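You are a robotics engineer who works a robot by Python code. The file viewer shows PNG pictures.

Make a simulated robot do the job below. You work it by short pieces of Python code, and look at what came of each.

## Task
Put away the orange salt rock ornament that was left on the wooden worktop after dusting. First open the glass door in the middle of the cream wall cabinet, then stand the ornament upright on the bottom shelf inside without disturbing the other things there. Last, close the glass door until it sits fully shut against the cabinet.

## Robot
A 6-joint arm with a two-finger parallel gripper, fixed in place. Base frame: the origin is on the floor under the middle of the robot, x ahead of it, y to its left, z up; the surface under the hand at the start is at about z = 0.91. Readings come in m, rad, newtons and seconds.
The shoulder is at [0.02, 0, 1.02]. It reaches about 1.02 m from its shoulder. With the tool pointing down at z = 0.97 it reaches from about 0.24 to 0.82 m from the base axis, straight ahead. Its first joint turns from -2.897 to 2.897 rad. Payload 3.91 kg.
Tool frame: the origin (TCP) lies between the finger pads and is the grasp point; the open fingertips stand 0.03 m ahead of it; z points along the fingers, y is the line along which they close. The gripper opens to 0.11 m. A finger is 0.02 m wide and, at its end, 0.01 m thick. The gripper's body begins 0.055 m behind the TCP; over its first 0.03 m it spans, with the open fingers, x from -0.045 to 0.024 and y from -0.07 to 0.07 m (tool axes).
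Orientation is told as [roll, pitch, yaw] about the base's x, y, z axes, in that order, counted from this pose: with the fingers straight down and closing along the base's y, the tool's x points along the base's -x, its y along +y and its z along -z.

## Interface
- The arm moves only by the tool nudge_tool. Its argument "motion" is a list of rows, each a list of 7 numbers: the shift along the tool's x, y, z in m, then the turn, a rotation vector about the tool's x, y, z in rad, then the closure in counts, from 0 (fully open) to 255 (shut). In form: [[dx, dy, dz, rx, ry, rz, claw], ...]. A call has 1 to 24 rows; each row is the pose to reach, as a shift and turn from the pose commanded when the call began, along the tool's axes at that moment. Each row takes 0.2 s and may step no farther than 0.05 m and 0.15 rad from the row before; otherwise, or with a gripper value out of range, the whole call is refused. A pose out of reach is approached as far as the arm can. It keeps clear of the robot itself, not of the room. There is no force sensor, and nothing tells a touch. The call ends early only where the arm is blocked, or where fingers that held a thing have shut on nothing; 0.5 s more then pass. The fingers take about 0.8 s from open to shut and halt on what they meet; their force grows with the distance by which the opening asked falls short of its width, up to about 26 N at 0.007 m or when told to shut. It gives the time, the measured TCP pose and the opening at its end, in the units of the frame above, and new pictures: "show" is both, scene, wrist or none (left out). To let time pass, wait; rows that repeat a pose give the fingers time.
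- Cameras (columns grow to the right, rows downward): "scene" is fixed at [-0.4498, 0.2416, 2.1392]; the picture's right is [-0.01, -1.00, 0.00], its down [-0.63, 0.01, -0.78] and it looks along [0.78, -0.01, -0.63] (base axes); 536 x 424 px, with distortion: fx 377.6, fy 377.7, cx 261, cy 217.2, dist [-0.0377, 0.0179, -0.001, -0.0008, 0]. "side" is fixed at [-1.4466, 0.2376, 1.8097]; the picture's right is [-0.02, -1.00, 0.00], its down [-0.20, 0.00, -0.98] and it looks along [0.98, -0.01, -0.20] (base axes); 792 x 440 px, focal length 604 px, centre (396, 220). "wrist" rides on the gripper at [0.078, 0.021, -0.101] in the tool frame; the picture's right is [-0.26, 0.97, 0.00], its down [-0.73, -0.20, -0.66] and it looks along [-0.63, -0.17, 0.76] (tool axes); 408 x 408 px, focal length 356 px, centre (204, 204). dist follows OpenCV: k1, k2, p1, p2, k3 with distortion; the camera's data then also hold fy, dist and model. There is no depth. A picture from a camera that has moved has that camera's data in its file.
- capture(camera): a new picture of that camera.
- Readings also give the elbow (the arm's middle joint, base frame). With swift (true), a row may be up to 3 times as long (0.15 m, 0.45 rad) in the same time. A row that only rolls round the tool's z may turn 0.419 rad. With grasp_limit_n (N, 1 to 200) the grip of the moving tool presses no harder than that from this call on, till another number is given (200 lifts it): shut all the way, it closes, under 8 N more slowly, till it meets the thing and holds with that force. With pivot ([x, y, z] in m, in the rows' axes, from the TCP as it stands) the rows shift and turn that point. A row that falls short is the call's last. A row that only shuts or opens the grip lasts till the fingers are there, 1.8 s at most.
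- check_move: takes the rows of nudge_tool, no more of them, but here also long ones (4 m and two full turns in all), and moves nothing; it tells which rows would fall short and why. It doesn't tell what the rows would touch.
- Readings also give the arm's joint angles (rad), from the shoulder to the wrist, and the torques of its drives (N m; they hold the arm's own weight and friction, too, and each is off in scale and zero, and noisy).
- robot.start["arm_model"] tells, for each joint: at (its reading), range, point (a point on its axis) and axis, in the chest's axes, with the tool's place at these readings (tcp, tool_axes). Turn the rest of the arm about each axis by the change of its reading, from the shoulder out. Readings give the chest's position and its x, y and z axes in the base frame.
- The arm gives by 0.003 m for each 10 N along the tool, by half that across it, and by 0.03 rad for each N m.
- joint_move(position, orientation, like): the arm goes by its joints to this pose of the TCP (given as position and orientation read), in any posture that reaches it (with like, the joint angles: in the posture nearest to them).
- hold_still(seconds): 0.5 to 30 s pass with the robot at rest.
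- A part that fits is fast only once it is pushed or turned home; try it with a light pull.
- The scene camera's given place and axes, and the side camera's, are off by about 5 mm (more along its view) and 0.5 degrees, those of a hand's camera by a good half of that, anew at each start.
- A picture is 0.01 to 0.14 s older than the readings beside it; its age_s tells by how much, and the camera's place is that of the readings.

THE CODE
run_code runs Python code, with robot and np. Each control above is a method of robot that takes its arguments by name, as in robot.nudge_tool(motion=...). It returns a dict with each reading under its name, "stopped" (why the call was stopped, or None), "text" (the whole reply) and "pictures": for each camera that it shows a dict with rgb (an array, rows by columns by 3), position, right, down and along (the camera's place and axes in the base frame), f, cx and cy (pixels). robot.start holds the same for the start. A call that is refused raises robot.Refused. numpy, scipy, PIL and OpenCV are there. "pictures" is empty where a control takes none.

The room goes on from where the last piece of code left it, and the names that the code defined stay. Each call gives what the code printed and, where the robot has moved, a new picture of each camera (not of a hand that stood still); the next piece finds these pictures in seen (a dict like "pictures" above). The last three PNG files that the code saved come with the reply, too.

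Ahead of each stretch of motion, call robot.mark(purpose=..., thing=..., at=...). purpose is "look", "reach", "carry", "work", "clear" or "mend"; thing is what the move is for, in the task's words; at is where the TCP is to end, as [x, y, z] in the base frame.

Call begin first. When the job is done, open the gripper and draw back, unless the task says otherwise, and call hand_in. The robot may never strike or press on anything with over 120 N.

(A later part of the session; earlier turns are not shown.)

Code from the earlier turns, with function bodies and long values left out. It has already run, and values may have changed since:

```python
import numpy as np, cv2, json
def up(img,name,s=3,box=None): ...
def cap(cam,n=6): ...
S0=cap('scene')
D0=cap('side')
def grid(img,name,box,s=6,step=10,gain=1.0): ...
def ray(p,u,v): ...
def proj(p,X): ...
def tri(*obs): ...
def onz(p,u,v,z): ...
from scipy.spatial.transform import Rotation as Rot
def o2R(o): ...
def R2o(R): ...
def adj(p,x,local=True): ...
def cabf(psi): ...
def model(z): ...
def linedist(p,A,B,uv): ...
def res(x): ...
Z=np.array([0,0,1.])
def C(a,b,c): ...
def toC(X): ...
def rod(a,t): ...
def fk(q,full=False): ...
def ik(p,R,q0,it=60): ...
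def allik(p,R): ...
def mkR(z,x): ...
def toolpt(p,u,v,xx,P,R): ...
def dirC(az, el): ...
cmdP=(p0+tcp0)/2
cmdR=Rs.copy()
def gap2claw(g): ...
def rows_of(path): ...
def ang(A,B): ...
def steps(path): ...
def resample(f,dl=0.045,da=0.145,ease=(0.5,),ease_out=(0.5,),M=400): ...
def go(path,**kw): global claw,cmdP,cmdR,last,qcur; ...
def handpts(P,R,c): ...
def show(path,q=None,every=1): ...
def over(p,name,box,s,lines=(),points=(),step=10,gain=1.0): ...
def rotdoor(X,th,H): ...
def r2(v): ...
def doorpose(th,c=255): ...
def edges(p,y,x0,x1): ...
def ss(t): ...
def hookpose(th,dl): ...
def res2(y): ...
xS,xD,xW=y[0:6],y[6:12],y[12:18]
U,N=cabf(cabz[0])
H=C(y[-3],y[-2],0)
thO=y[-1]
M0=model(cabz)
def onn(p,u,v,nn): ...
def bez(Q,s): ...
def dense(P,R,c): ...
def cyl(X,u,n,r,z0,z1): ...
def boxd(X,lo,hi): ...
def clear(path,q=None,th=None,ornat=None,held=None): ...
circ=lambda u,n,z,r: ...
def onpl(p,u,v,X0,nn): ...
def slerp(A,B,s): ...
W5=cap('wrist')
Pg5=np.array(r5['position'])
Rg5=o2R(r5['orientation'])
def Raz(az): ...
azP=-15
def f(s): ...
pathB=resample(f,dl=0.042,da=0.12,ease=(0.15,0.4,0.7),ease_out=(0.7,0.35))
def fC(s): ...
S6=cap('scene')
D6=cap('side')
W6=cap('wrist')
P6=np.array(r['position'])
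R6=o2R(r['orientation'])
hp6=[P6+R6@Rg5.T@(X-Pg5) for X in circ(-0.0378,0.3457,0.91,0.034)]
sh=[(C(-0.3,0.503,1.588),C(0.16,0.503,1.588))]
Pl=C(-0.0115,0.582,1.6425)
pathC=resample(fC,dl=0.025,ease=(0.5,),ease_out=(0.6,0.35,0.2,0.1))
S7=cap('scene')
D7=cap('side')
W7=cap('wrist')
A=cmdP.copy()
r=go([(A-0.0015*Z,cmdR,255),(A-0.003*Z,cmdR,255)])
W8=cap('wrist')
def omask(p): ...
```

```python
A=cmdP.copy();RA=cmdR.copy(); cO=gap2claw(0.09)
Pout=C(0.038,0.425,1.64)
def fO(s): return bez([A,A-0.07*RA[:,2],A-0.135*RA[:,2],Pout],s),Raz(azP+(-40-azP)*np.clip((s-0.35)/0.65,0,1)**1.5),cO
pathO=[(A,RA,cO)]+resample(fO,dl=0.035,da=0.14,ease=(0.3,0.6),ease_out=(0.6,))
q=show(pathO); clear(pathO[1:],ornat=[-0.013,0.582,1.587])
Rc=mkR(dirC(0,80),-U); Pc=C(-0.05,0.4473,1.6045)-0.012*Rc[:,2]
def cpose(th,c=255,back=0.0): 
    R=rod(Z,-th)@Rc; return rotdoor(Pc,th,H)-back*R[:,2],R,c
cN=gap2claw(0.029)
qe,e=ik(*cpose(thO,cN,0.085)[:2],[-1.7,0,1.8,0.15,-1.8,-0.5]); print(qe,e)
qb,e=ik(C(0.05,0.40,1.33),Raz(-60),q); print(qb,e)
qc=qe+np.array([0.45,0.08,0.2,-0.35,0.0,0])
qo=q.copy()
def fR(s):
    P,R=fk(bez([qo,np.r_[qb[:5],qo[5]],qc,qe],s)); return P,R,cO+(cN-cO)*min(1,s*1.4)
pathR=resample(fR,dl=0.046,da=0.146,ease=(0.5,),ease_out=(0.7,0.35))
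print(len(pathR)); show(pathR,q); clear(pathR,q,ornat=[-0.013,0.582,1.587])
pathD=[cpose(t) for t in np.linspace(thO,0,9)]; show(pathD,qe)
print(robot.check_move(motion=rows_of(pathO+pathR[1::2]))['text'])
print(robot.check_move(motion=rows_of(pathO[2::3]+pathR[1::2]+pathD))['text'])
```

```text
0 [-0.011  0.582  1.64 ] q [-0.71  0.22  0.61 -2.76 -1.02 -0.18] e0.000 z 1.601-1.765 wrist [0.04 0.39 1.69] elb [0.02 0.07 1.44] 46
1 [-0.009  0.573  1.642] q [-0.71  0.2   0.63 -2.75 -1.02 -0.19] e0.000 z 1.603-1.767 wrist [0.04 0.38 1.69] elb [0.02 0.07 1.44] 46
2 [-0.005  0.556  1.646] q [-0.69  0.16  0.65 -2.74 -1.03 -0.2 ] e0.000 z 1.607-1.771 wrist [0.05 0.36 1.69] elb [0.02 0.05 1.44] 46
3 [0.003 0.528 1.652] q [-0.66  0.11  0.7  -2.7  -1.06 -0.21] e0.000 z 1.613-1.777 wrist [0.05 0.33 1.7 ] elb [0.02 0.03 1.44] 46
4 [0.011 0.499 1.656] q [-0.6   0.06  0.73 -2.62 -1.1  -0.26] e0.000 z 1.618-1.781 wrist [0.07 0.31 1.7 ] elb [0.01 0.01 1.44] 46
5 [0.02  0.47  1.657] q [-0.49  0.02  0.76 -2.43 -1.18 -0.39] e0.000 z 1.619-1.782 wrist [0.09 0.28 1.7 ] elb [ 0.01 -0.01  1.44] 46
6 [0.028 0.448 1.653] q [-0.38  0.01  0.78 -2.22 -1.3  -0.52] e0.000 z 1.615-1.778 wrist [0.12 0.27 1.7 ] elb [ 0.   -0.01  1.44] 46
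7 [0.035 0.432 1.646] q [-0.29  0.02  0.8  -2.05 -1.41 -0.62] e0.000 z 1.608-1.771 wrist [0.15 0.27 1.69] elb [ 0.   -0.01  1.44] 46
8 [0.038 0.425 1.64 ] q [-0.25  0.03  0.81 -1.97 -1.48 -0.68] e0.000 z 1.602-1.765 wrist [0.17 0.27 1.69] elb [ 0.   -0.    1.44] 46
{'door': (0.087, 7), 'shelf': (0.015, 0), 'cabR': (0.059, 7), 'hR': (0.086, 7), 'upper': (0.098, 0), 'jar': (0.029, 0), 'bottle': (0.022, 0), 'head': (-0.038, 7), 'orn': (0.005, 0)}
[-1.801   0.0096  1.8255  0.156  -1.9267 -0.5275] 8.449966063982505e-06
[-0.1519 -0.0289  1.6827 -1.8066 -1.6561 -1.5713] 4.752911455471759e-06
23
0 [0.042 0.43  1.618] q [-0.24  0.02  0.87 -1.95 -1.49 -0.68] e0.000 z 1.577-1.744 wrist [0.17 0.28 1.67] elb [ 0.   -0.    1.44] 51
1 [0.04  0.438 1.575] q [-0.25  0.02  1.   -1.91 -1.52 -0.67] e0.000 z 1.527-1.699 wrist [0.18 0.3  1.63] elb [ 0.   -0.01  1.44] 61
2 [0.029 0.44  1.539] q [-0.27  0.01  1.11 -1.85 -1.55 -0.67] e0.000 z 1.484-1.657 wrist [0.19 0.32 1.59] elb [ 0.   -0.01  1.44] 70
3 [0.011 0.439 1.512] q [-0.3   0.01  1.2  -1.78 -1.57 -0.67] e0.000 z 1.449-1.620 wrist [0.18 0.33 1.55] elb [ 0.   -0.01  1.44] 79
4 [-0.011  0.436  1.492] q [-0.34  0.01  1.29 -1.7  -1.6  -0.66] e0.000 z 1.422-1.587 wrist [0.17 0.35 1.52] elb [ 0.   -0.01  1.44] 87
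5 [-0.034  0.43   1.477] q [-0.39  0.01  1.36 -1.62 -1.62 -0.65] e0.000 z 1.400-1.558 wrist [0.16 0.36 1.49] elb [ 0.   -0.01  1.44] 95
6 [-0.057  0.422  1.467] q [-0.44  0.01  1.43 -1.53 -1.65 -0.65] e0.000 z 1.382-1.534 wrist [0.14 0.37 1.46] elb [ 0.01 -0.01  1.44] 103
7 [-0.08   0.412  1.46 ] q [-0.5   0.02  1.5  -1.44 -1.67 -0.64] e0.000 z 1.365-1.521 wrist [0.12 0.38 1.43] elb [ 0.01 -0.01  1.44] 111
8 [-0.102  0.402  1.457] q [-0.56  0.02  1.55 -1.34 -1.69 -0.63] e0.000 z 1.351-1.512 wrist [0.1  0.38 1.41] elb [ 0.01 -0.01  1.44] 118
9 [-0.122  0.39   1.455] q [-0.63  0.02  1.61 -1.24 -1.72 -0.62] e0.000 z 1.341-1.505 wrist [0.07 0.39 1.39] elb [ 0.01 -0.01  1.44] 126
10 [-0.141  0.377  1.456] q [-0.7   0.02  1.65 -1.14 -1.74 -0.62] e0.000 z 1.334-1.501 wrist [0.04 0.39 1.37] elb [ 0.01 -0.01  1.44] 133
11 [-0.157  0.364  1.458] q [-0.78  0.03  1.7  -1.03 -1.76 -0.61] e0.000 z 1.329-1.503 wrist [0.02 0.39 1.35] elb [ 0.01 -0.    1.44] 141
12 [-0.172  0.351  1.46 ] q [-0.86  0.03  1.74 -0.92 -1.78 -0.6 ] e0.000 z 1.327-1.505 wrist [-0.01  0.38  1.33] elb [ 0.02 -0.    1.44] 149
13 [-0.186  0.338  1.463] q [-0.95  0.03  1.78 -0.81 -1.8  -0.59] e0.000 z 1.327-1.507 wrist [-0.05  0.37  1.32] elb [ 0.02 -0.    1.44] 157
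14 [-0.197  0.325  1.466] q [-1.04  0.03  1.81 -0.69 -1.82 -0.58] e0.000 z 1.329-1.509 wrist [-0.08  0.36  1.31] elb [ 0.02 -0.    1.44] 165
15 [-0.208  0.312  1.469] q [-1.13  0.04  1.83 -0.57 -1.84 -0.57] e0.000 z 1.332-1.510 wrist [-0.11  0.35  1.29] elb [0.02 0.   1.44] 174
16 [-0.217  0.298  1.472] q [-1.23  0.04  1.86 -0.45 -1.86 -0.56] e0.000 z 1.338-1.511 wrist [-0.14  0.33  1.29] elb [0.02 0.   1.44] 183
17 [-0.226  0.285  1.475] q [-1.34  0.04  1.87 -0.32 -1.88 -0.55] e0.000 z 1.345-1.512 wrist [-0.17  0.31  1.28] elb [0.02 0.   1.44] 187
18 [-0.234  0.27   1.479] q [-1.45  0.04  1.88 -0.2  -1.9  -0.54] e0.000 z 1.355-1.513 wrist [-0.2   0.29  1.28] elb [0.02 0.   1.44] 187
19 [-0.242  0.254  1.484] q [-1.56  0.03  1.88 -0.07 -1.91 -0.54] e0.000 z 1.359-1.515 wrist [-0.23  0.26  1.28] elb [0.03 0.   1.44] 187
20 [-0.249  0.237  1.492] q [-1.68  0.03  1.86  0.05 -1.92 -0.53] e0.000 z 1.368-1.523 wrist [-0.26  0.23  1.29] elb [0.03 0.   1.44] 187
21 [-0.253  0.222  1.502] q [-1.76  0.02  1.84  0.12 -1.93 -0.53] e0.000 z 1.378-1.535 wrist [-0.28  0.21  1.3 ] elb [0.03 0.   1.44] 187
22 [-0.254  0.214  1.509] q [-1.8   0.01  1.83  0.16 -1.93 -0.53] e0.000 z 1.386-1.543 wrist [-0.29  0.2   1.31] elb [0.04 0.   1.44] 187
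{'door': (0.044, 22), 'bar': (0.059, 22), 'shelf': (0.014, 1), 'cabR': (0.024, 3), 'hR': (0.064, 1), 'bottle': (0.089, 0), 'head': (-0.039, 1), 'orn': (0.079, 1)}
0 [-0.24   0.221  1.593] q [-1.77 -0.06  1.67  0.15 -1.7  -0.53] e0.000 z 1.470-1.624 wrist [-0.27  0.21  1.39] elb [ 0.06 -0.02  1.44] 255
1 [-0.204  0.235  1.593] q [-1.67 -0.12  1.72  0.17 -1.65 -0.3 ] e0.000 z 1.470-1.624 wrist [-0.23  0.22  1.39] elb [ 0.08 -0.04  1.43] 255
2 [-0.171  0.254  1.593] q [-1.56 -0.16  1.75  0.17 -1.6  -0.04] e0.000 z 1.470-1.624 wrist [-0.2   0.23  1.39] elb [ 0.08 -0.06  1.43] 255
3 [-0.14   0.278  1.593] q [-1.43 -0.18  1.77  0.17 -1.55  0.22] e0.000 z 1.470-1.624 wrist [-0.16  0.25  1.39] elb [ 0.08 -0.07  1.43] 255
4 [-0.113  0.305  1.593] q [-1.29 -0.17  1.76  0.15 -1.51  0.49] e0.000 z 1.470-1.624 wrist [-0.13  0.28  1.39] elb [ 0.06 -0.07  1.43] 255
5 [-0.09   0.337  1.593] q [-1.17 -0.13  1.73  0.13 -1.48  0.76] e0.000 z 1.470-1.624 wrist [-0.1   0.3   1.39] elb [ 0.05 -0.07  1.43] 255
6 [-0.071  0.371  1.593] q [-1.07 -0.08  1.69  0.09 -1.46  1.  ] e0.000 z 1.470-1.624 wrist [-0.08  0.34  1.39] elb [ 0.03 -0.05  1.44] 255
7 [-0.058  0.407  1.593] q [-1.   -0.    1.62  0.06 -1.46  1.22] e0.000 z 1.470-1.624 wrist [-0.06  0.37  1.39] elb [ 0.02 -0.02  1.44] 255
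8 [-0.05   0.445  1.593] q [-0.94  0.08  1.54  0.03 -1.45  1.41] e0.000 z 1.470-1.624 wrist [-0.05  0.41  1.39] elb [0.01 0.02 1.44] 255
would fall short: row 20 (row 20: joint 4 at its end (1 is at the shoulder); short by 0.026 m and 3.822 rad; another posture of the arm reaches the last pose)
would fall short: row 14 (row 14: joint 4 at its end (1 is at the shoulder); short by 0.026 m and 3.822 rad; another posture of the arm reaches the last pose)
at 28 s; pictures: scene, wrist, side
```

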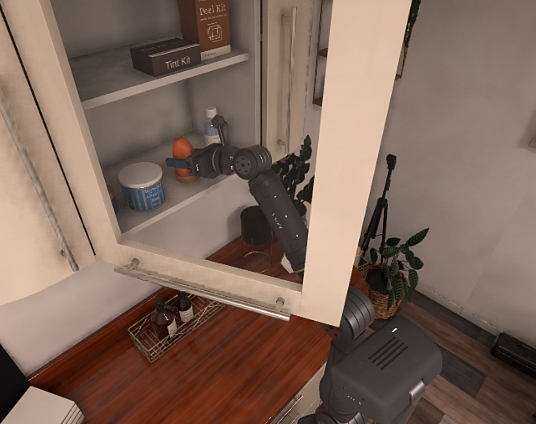

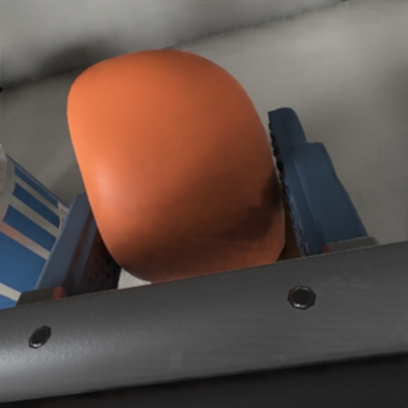

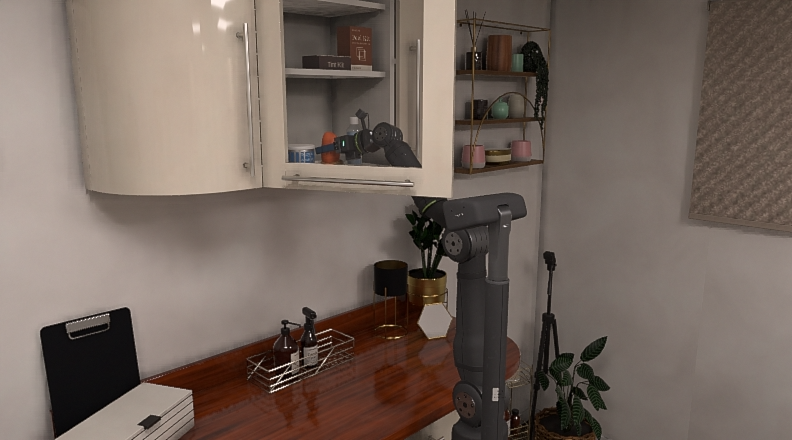

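```python
def rows_of(path):
    out=[];prev=np.zeros(3)
    for P,R,c in path:
        v=Rot.from_matrix(cmdR.T@R).as_rotvec(); a=np.linalg.norm(v)
        if a>1e-6:
            w=v*(a-2*np.pi)/a
            if np.linalg.norm(w-prev)<np.linalg.norm(v-prev): v=w
        prev=v; out.append([*map(float,cmdR.T@(P-cmdP)),*map(float,v),float(round(c))])
    return out
Pout=C(0.05,0.40,1.63)
def fO(s): return bez([A,A-0.08*RA[:,2],A-0.16*RA[:,2],Pout],s),Raz(azP+(-48-azP)*np.clip((s-0.33)/0.67,0,1)**1.4),cO
pathO=[(A,RA,cO)]+resample(fO,dl=0.035,da=0.14,ease=(0.3,0.6),ease_out=(0.6,))
q=show(pathO); clear(pathO[1:],ornat=[-0.013,0.582,1.587]); qo=q.copy()
qb,e=ik(C(0.06,0.375,1.30),Raz(-65),q); print(qb,e)
pathR=resample(fR,dl=0.046,da=0.148,ease=(0.5,),ease_out=(0.7,0.35))
print(len(pathR)); show(pathR,q,2); clear(pathR,q,ornat=[-0.013,0.582,1.587])
print(robot.check_move(motion=rows_of(pathO+pathR[1::2]))['text'])
print(robot.check_move(motion=rows_of(pathO[3::3]+pathR[1::2]+pathD))['text'])
```

```text
0 [-0.011  0.582  1.64 ] q [-0.71  0.22  0.61 -2.76 -1.02 -0.18] e0.000 z 1.601-1.765 wrist [0.04 0.39 1.69] elb [0.02 0.07 1.44] 46
1 [-0.009  0.573  1.642] q [-0.71  0.2   0.63 -2.75 -1.02 -0.19] e0.000 z 1.603-1.767 wrist [0.04 0.38 1.69] elb [0.02 0.07 1.44] 46
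2 [-0.004  0.555  1.646] q [-0.69  0.16  0.66 -2.73 -1.03 -0.2 ] e0.000 z 1.607-1.771 wrist [0.05 0.36 1.69] elb [0.02 0.05 1.44] 46
3 [0.004 0.525 1.652] q [-0.65  0.1   0.7  -2.7  -1.06 -0.21] e0.000 z 1.614-1.777 wrist [0.06 0.33 1.7 ] elb [0.02 0.03 1.44] 46
4 [0.013 0.495 1.657] q [-0.6   0.05  0.74 -2.62 -1.1  -0.26] e0.000 z 1.619-1.782 wrist [0.07 0.3  1.7 ] elb [0.01 0.   1.44] 46
5 [0.022 0.465 1.659] q [-0.48  0.01  0.76 -2.42 -1.19 -0.39] e0.000 z 1.620-1.784 wrist [0.1  0.28 1.7 ] elb [ 0.01 -0.01  1.44] 46
6 [0.031 0.44  1.656] q [-0.36  0.    0.78 -2.2  -1.32 -0.52] e0.000 z 1.617-1.781 wrist [0.13 0.27 1.7 ] elb [ 0.   -0.01  1.44] 46
7 [0.039 0.421 1.649] q [-0.26  0.01  0.8  -2.02 -1.45 -0.63] e0.000 z 1.610-1.774 wrist [0.16 0.26 1.69] elb [ 0.   -0.01  1.44] 46
8 [0.046 0.407 1.638] q [-0.18  0.03  0.82 -1.88 -1.57 -0.72] e0.000 z 1.600-1.763 wrist [0.18 0.26 1.68] elb [ 0.   -0.    1.44] 46
9 [0.05 0.4  1.63] q [-0.15  0.04  0.83 -1.81 -1.64 -0.76] e0.000 z 1.592-1.755 wrist [0.2  0.27 1.68] elb [0.01 0.   1.44] 46
{'door': (0.087, 7), 'shelf': (0.015, 0), 'cabR': (0.064, 4), 'hR': (0.08, 8), 'upper': (0.098, 0), 'jar': (0.029, 0), 'bottle': (0.022, 0), 'head': (-0.039, 6), 'orn': (0.005, 0)}
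[-0.0953 -0.0058  1.7381 -1.8405 -1.7749 -1.6839] 2.5009602663436245e-09
22
0 [0.055 0.406 1.608] q [-0.15  0.04  0.89 -1.81 -1.65 -0.76] e0.000 z 1.567-1.734 wrist [0.21 0.28 1.66] elb [0.01 0.   1.44] 50
2 [0.046 0.42  1.526] q [-0.19  0.03  1.14 -1.75 -1.69 -0.75] e0.000 z 1.468-1.640 wrist [0.22 0.31 1.57] elb [ 0.   -0.    1.44] 71
4 [0.004 0.418 1.476] q [-0.28  0.03  1.34 -1.62 -1.73 -0.73] e0.000 z 1.403-1.565 wrist [0.2  0.35 1.49] elb [ 0.01 -0.    1.44] 90
6 [-0.046  0.406  1.452] q [-0.41  0.03  1.49 -1.45 -1.76 -0.71] e0.000 z 1.360-1.513 wrist [0.15 0.37 1.43] elb [ 0.01 -0.    1.44] 107
8 [-0.095  0.388  1.445] q [-0.56  0.03  1.62 -1.26 -1.79 -0.68] e0.000 z 1.332-1.494 wrist [0.1  0.38 1.38] elb [ 0.01 -0.    1.44] 123
10 [-0.137  0.365  1.447] q [-0.72  0.04  1.71 -1.05 -1.82 -0.66] e0.000 z 1.319-1.492 wrist [0.04 0.39 1.34] elb [ 0.01 -0.    1.44] 139
12 [-0.172  0.339  1.454] q [-0.91  0.04  1.79 -0.82 -1.85 -0.63] e0.000 z 1.317-1.497 wrist [-0.03  0.38  1.31] elb [0.02 0.   1.44] 156
14 [-0.199  0.313  1.462] q [-1.11  0.04  1.85 -0.58 -1.88 -0.6 ] e0.000 z 1.325-1.503 wrist [-0.1   0.35  1.29] elb [0.02 0.   1.44] 173
16 [-0.222  0.285  1.47 ] q [-1.32  0.04  1.88 -0.33 -1.9  -0.57] e0.000 z 1.341-1.507 wrist [-0.17  0.32  1.28] elb [0.02 0.   1.44] 187
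18 [-0.241  0.255  1.482] q [-1.56  0.03  1.88 -0.07 -1.92 -0.54] e0.000 z 1.358-1.514 wrist [-0.23  0.27  1.28] elb [0.02 0.   1.44] 187
20 [-0.253  0.222  1.502] q [-1.76  0.02  1.84  0.12 -1.93 -0.53] e0.000 z 1.378-1.535 wrist [-0.28  0.21  1.3 ] elb [0.03 0.   1.44] 187
21 [-0.254  0.214  1.509] q [-1.8   0.01  1.83  0.16 -1.93 -0.53] e0.000 z 1.386-1.543 wrist [-0.29  0.2   1.31] elb [0.04 0.   1.44] 187
{'door': (0.044, 21), 'bar': (0.059, 21), 'shelf': (0.036, 3), 'cabR': (0.026, 3), 'hR': (0.048, 2), 'bottle': (0.109, 0), 'head': (-0.038, 3), 'orn': (0.104, 1)}
every row is in reach
every row is in reach
at 28 s; pictures: scene, wrist, side
```

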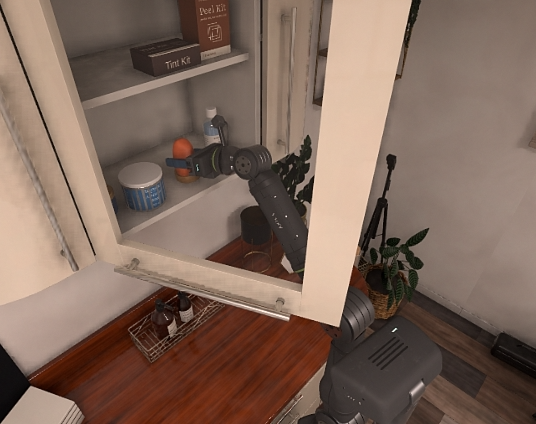

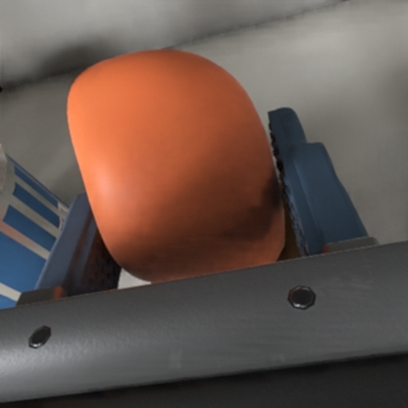

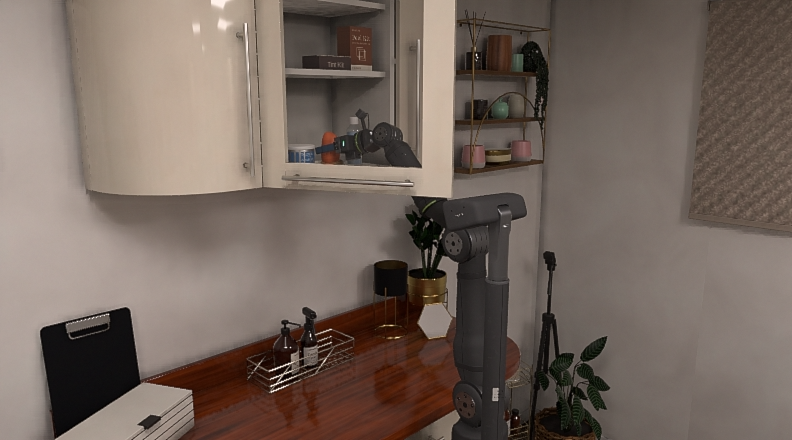

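```python
robot.mark(purpose='clear',thing='orange salt rock ornament',at=[float(v) for v in Pout])
r=go(pathO)
def fR(s):
    P,R=fk(bez([qo,np.r_[qb[:5],-1.15],qc,qe],s)); return P,R,cO+(cN-cO)*min(1,s*1.4)
pathR=resample(fR,dl=0.046,da=0.148,ease=(0.5,),ease_out=(0.7,0.35))
print(len(pathR),steps(pathR)); clear(pathR,ornat=[-0.013,0.582,1.587])
print(robot.check_move(motion=rows_of(pathR))['text'])
S9=cap('scene'); grid(S9['rgb'],'a.png',(85,95,285,250),7,10,1.25)
```

```text
stopped: None | t 31.5 posC [0.0498 0.3987 1.6304] errC [-0.0002 -0.0013  0.0004] rotErrC [-0.001  -0.0059 -0.0012] gap 0.0901 
 q [-0.152  0.037  0.829 -1.815 -1.641 -0.763] tau [ 0.05 -6.91 -8.08  0.7   0.63  0.02]
23 (np.float64(0.04439284075540582), np.float64(0.14334722351470797))
{'door': (0.044, 22), 'bar': (0.059, 22), 'shelf': (0.033, 1), 'cabR': (0.034, 3), 'hR': (0.054, 1), 'bottle': (0.107, 1), 'head': (-0.038, 3), 'orn': (0.101, 1)}
every row is in reach
at 31 s; pictures: scene, wrist, side, a.png
```

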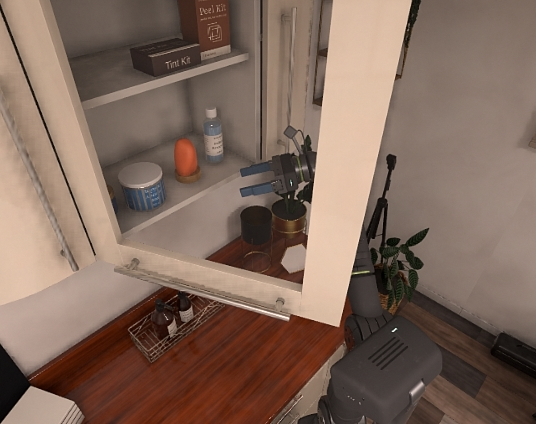

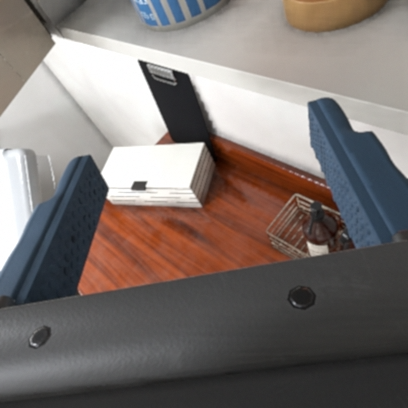

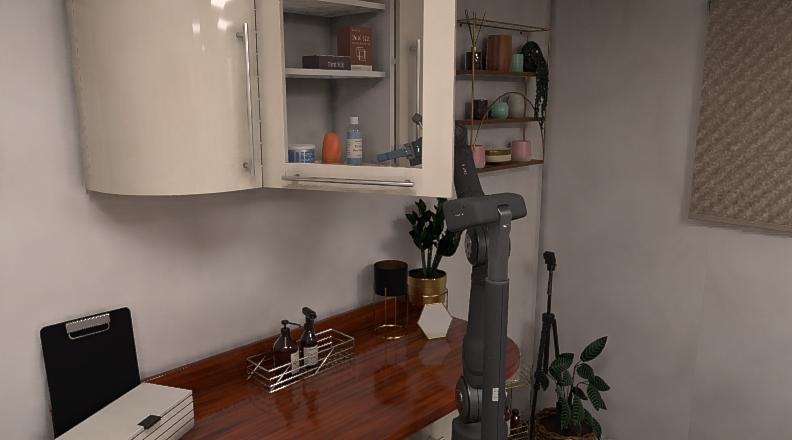

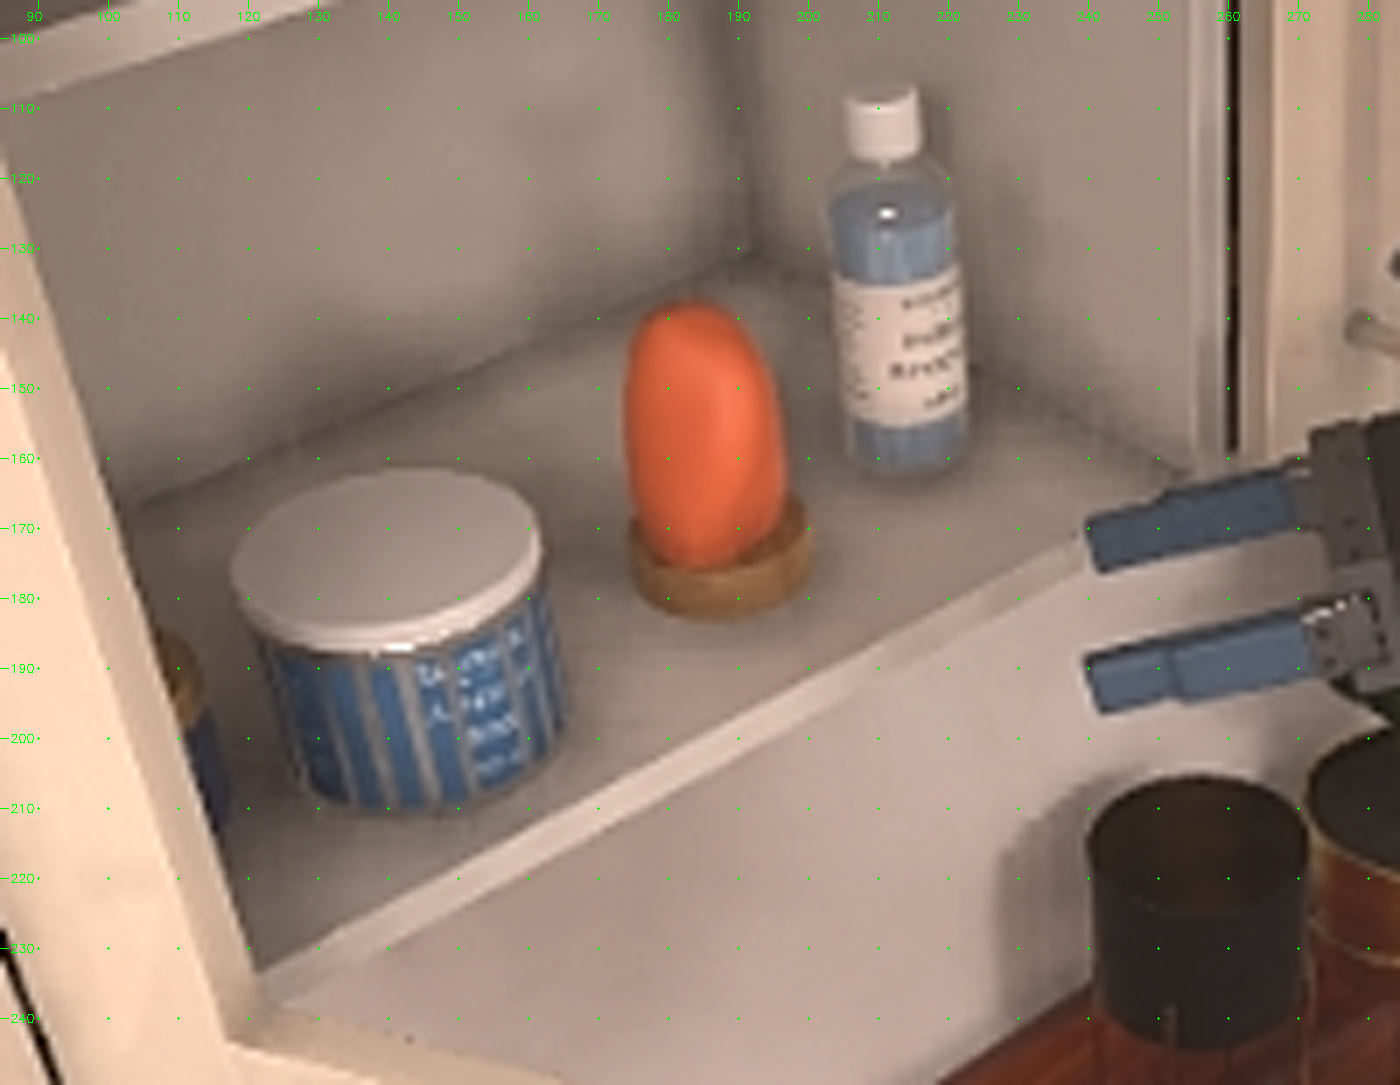

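```python
robot.mark(purpose='reach',thing='handle of the glass door',at=[float(v) for v in cpose(thO)[0]])
r=go(pathR)
W10=cap('wrist'); WC10=adj(W10,xW)
lines=[(rotdoor(M0[a],thO,H),rotdoor(M0[b],thO,H)) for a,b in [('hL','hR'),('doorBL','doorBR')]]
over(WC10,'a.png',(0,0,408,300),4,lines,(),20)
```

```text
stopped: None | t 36.5 posC [-0.2555  0.2129  1.5065] errC [-0.0018 -0.0014 -0.0025] rotErrC [-0.005  -0.0034 -0.0032] gap 0.0292 
 q [-1.805  0.01   1.827  0.157 -1.927 -0.532] tau [ 0.98 -7.66 -8.38 -0.27  0.12  0.06]
at 36 s; pictures: scene, wrist, side, a.png
```

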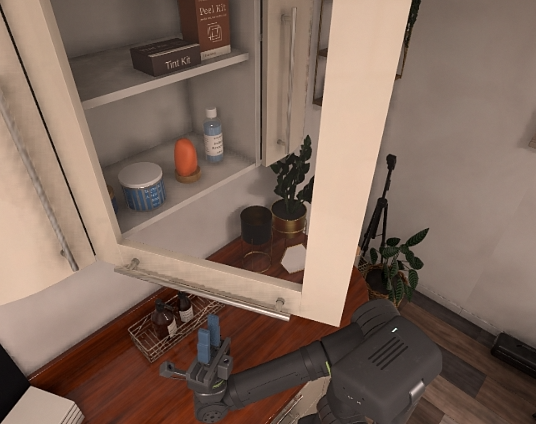

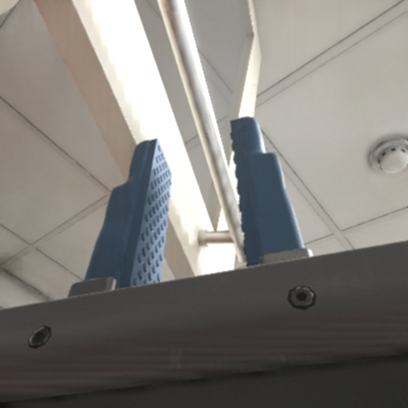

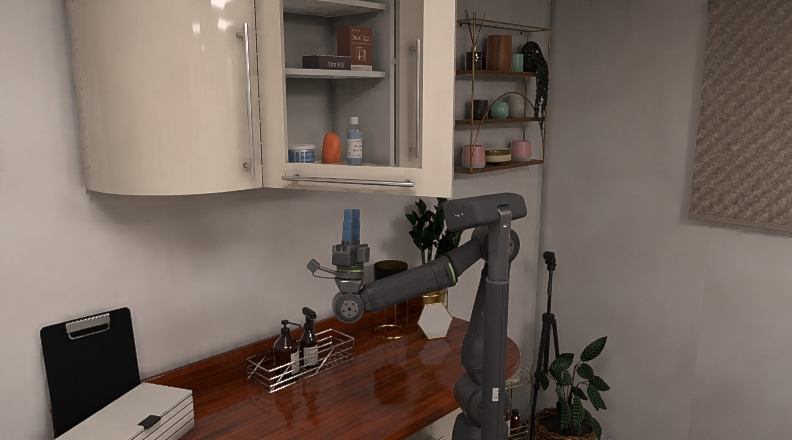

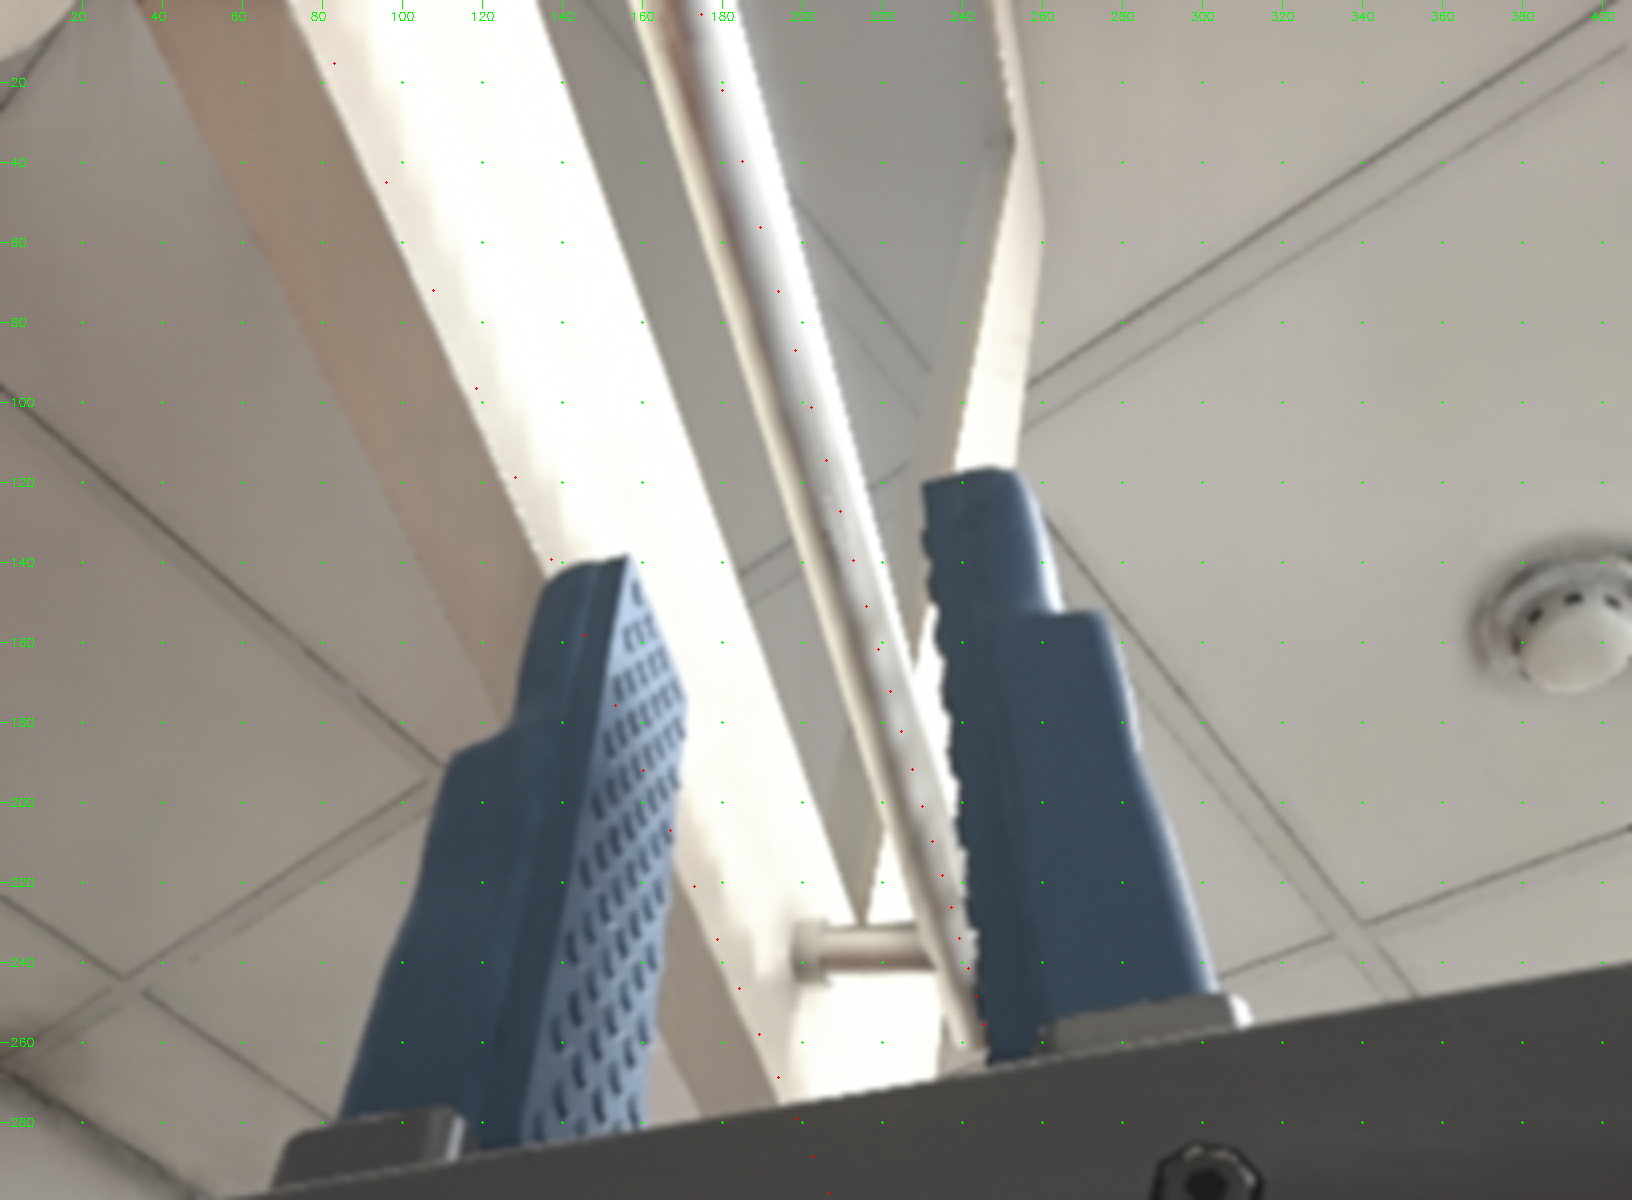

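```python
off=C(0.0014,0.0002,0.001); th1=thO-0.003
def cp(th,c=255,back=0): P,R,c=cpose(th,c,back); return P+off,R,c
A=cmdP.copy(); G,RG_,_=cp(th1)
r=go([(A+(G-A)*s,RG_,cN) for s in (0.25,0.55,0.8,0.95,1.0)]+[(G,RG_,255)],grasp_limit_n=14)
if 0.009<r['finger_gap']<0.017 and not r['stopped']:
    path=[cp(t) for t in np.radians([63.5,61.5,58.5,54.5,50,45.5,41,36.5,32,27.5,23,19,15.2,11.8,8.8,6.2,4.1,2.5,1.3,0.5,0,-0.4])]
    ck=robot.check_move(motion=rows_of(path))['text']; print(ck)
    if 'every row' in ck:
        robot.mark(purpose='work',thing='glass door',at=[float(v) for v in path[-1][0]])
        r=go(path)
        S11=cap('scene');D11=cap('side');W11=cap('wrist')
        grid(S11['rgb'],'a.png',(60,130,300,290),7)
        up(np.clip(np.abs(S11['rgb'].astype(int)-S0['rgb'].astype(int)).sum(2)*2,0,255).astype(np.uint8),'c.png',4,(0,0,320,300))
```

```text
stopped: None | t 39.2 posC [-0.239   0.2213  1.592 ] errC [-0.0008  0.0002 -0.0017] rotErrC [ 0.0017 -0.0013 -0.0042] gap 0.0126 
 q [-1.763 -0.058  1.67   0.15  -1.702 -0.524] tau [ 0.7  -6.6  -9.43 -0.22  0.07  0.05]
every row is in reach
stopped: None | t 43.9 posC [-0.0502  0.4457  1.5923] errC [-0.0019 -0.0016 -0.0014] rotErrC [ 0.005  -0.006  -0.0008] gap 0.0126 
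 q [-0.941  0.082  1.539  0.021 -1.452  1.419] tau [  3.9   -9.24 -10.01   1.32   0.12   0.19]
at 44 s; pictures: scene, wrist, side, a.png, c.png
```

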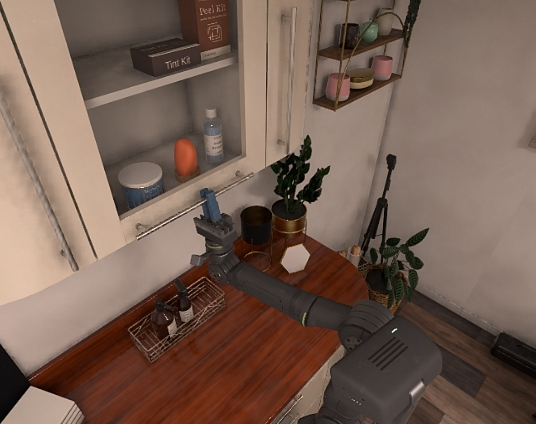

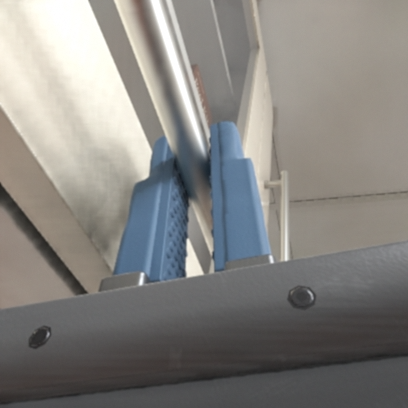

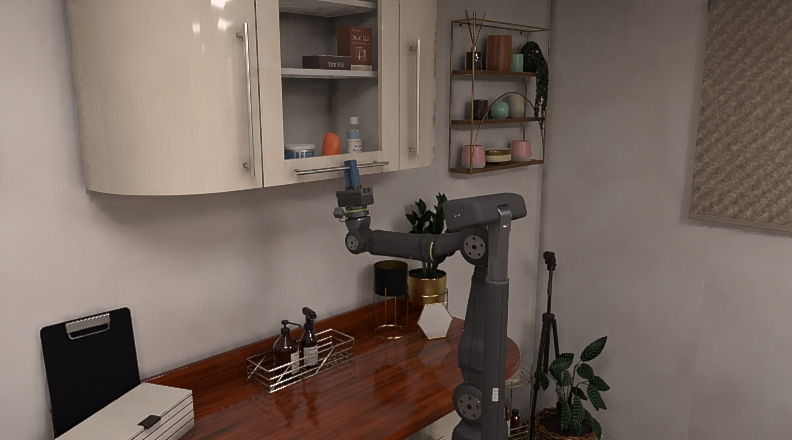

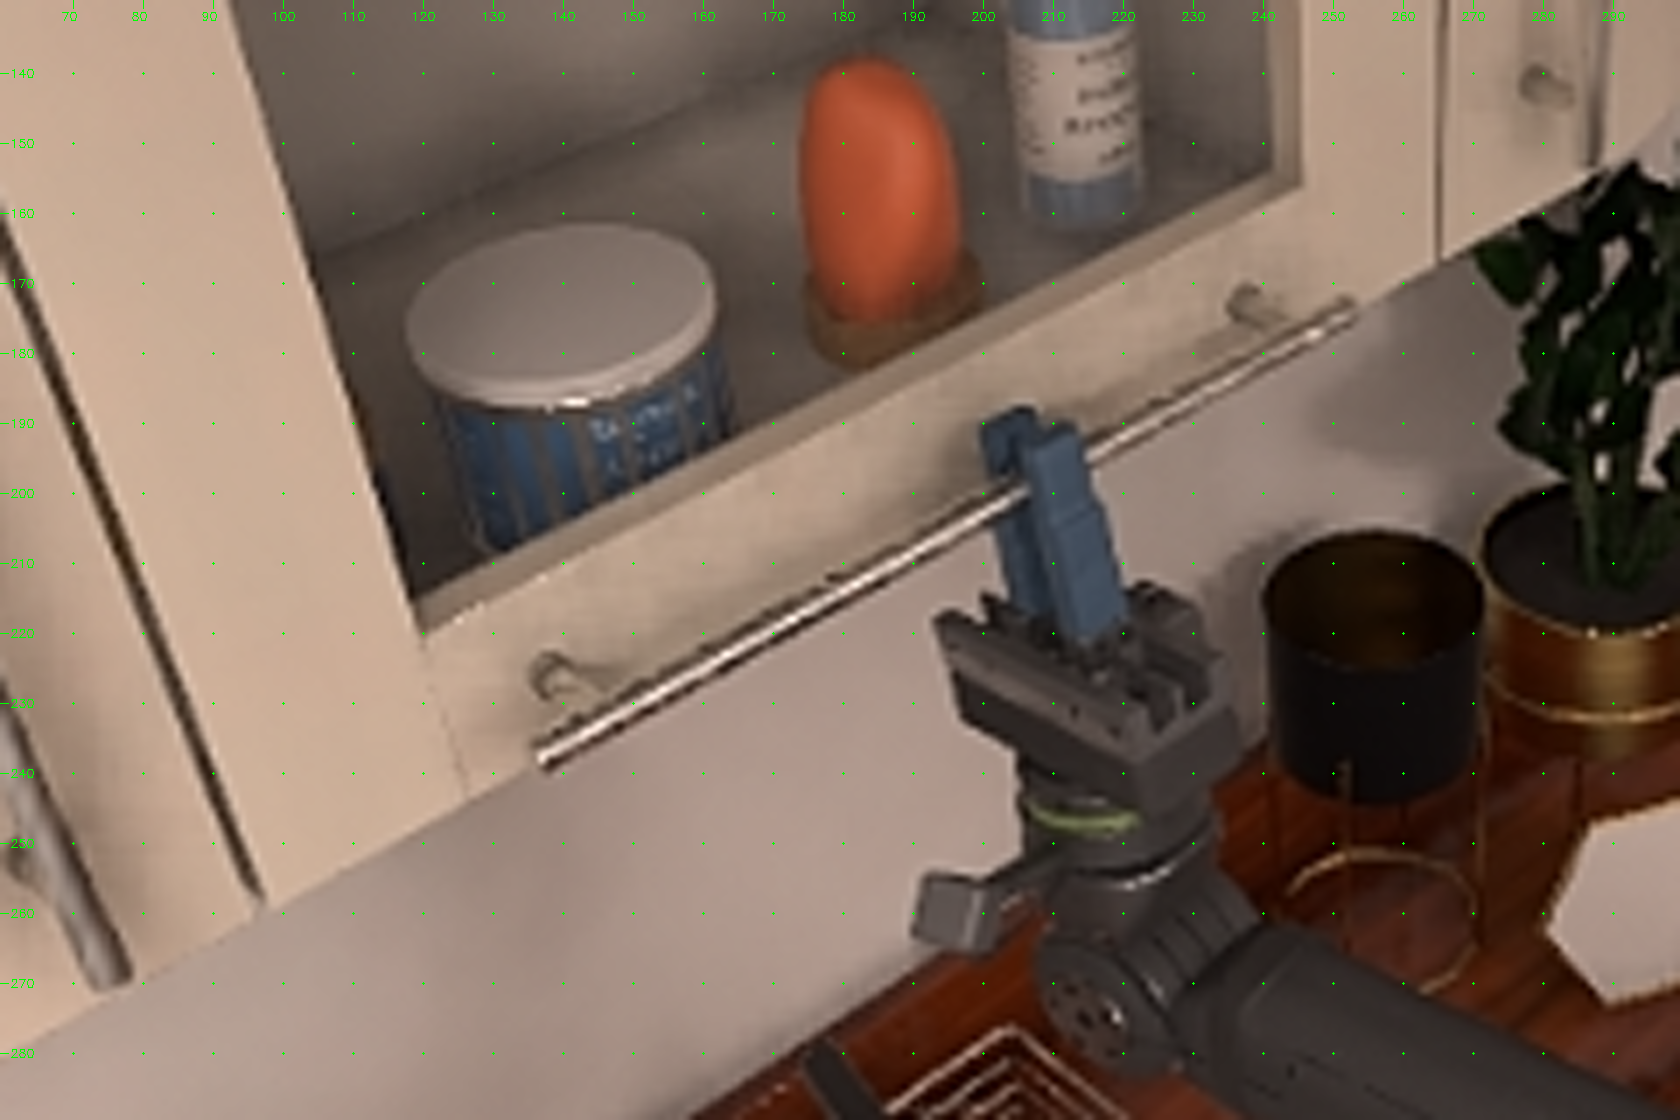

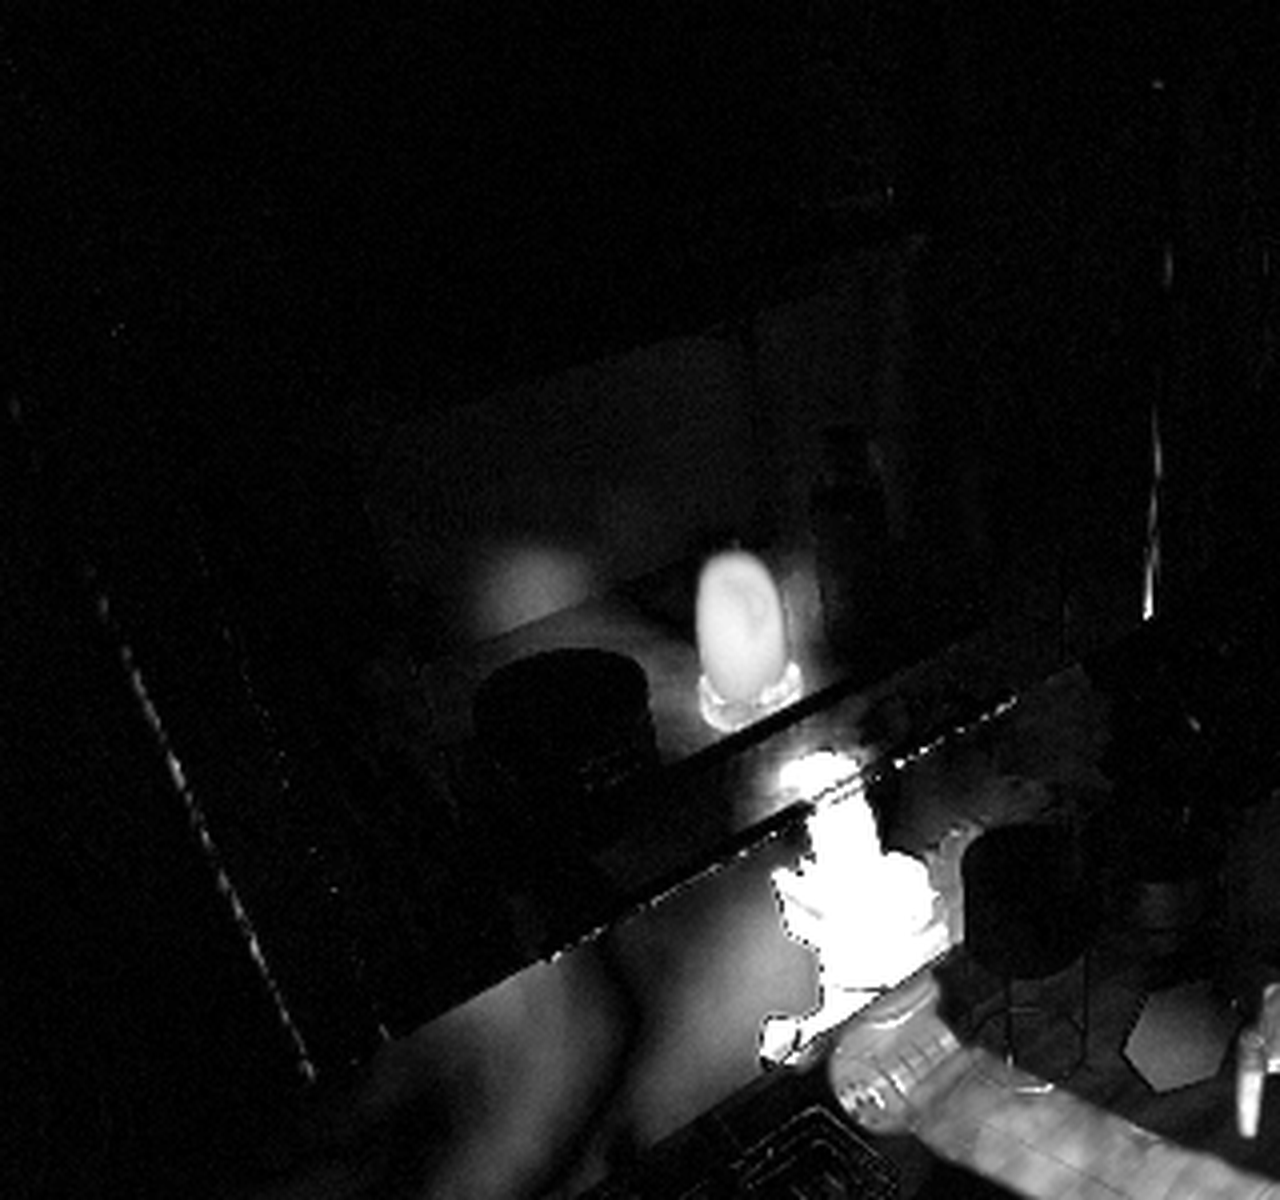

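```python
A=cmdP.copy();RA=cmdR.copy(); c1=gap2claw(0.026)
path=[(A,RA,c1)]+[(A-d*RA[:,2],RA,c) for d,c in [(0.01,c1),(0.032,c1),(0.065,c1),(0.10,140),(0.135,75),(0.16,20),(0.17,0)]]
show(path); clear(path[3:]); ck=robot.check_move(motion=rows_of(path))['text']; print(ck)
if 'every row' in ck:
    robot.mark(purpose='clear',thing='glass door',at=[float(v) for v in path[-1][0]])
    r=go(path)
    S12=cap('scene');D12=cap('side')
    grid(S12['rgb'],'a.png',(60,100,300,290),6)
    up(np.clip(np.abs(S12['rgb'].astype(int)-S0['rgb'].astype(int)).sum(2)*2,0,255).astype(np.uint8),'b.png',2.5)
    up(np.clip(np.abs(D12['rgb'].astype(int)-D0['rgb'].astype(int)).sum(2)*2,0,255).astype(np.uint8),'c.png',2)
```

```text
0 [-0.048  0.447  1.594] q [-0.94  0.08  1.54  0.03 -1.45  1.42] e0.000 z 1.471-1.627 wrist [-0.05  0.41  1.39] elb [0.01 0.02 1.44] 194
1 [-0.048  0.446  1.584] q [-0.94  0.08  1.56  0.03 -1.47  1.42] e0.000 z 1.461-1.617 wrist [-0.05  0.41  1.38] elb [0.01 0.02 1.44] 194
2 [-0.048  0.442  1.562] q [-0.94  0.08  1.62  0.03 -1.53  1.42] e0.000 z 1.439-1.596 wrist [-0.05  0.41  1.36] elb [0.01 0.02 1.44] 194
3 [-0.048  0.436  1.53 ] q [-0.94  0.09  1.7   0.03 -1.61  1.42] e0.000 z 1.407-1.563 wrist [-0.05  0.4   1.33] elb [0.01 0.02 1.44] 194
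4 [-0.048  0.43   1.495] q [-0.94  0.1   1.77  0.03 -1.7   1.42] e0.000 z 1.372-1.531 wrist [-0.05  0.39  1.29] elb [0.01 0.03 1.44] 140
5 [-0.048  0.424  1.461] q [-0.95  0.12  1.84  0.03 -1.79  1.42] e0.000 z 1.338-1.499 wrist [-0.05  0.39  1.26] elb [0.01 0.04 1.44] 75
6 [-0.048  0.42   1.436] q [-0.95  0.14  1.89  0.03 -1.86  1.42] e0.000 z 1.313-1.476 wrist [-0.05  0.38  1.23] elb [0.01 0.04 1.44] 20
7 [-0.048  0.418  1.426] q [-0.95  0.15  1.91  0.03 -1.89  1.42] e0.000 z 1.303-1.467 wrist [-0.05  0.38  1.22] elb [0.01 0.05 1.44] 0
{'door': (0.087, 4), 'shelf': (0.043, 0), 'jar': (0.091, 0), 'head': (-0.028, 0)}
every row is in reach
stopped: None | t 46.5 posC [-0.0477  0.4162  1.4255] errC [ 0.0005 -0.0016 -0.0008] rotErrC [-0.006  -0.003   0.0022] gap 0.1094 
 q [-0.949  0.152  1.913  0.026 -1.887  1.422] tau [  0.51 -10.08  -8.33  -0.05  -0.2   -0.02]
at 47 s; pictures: scene, wrist, side, a.png, b.png, c.png
```

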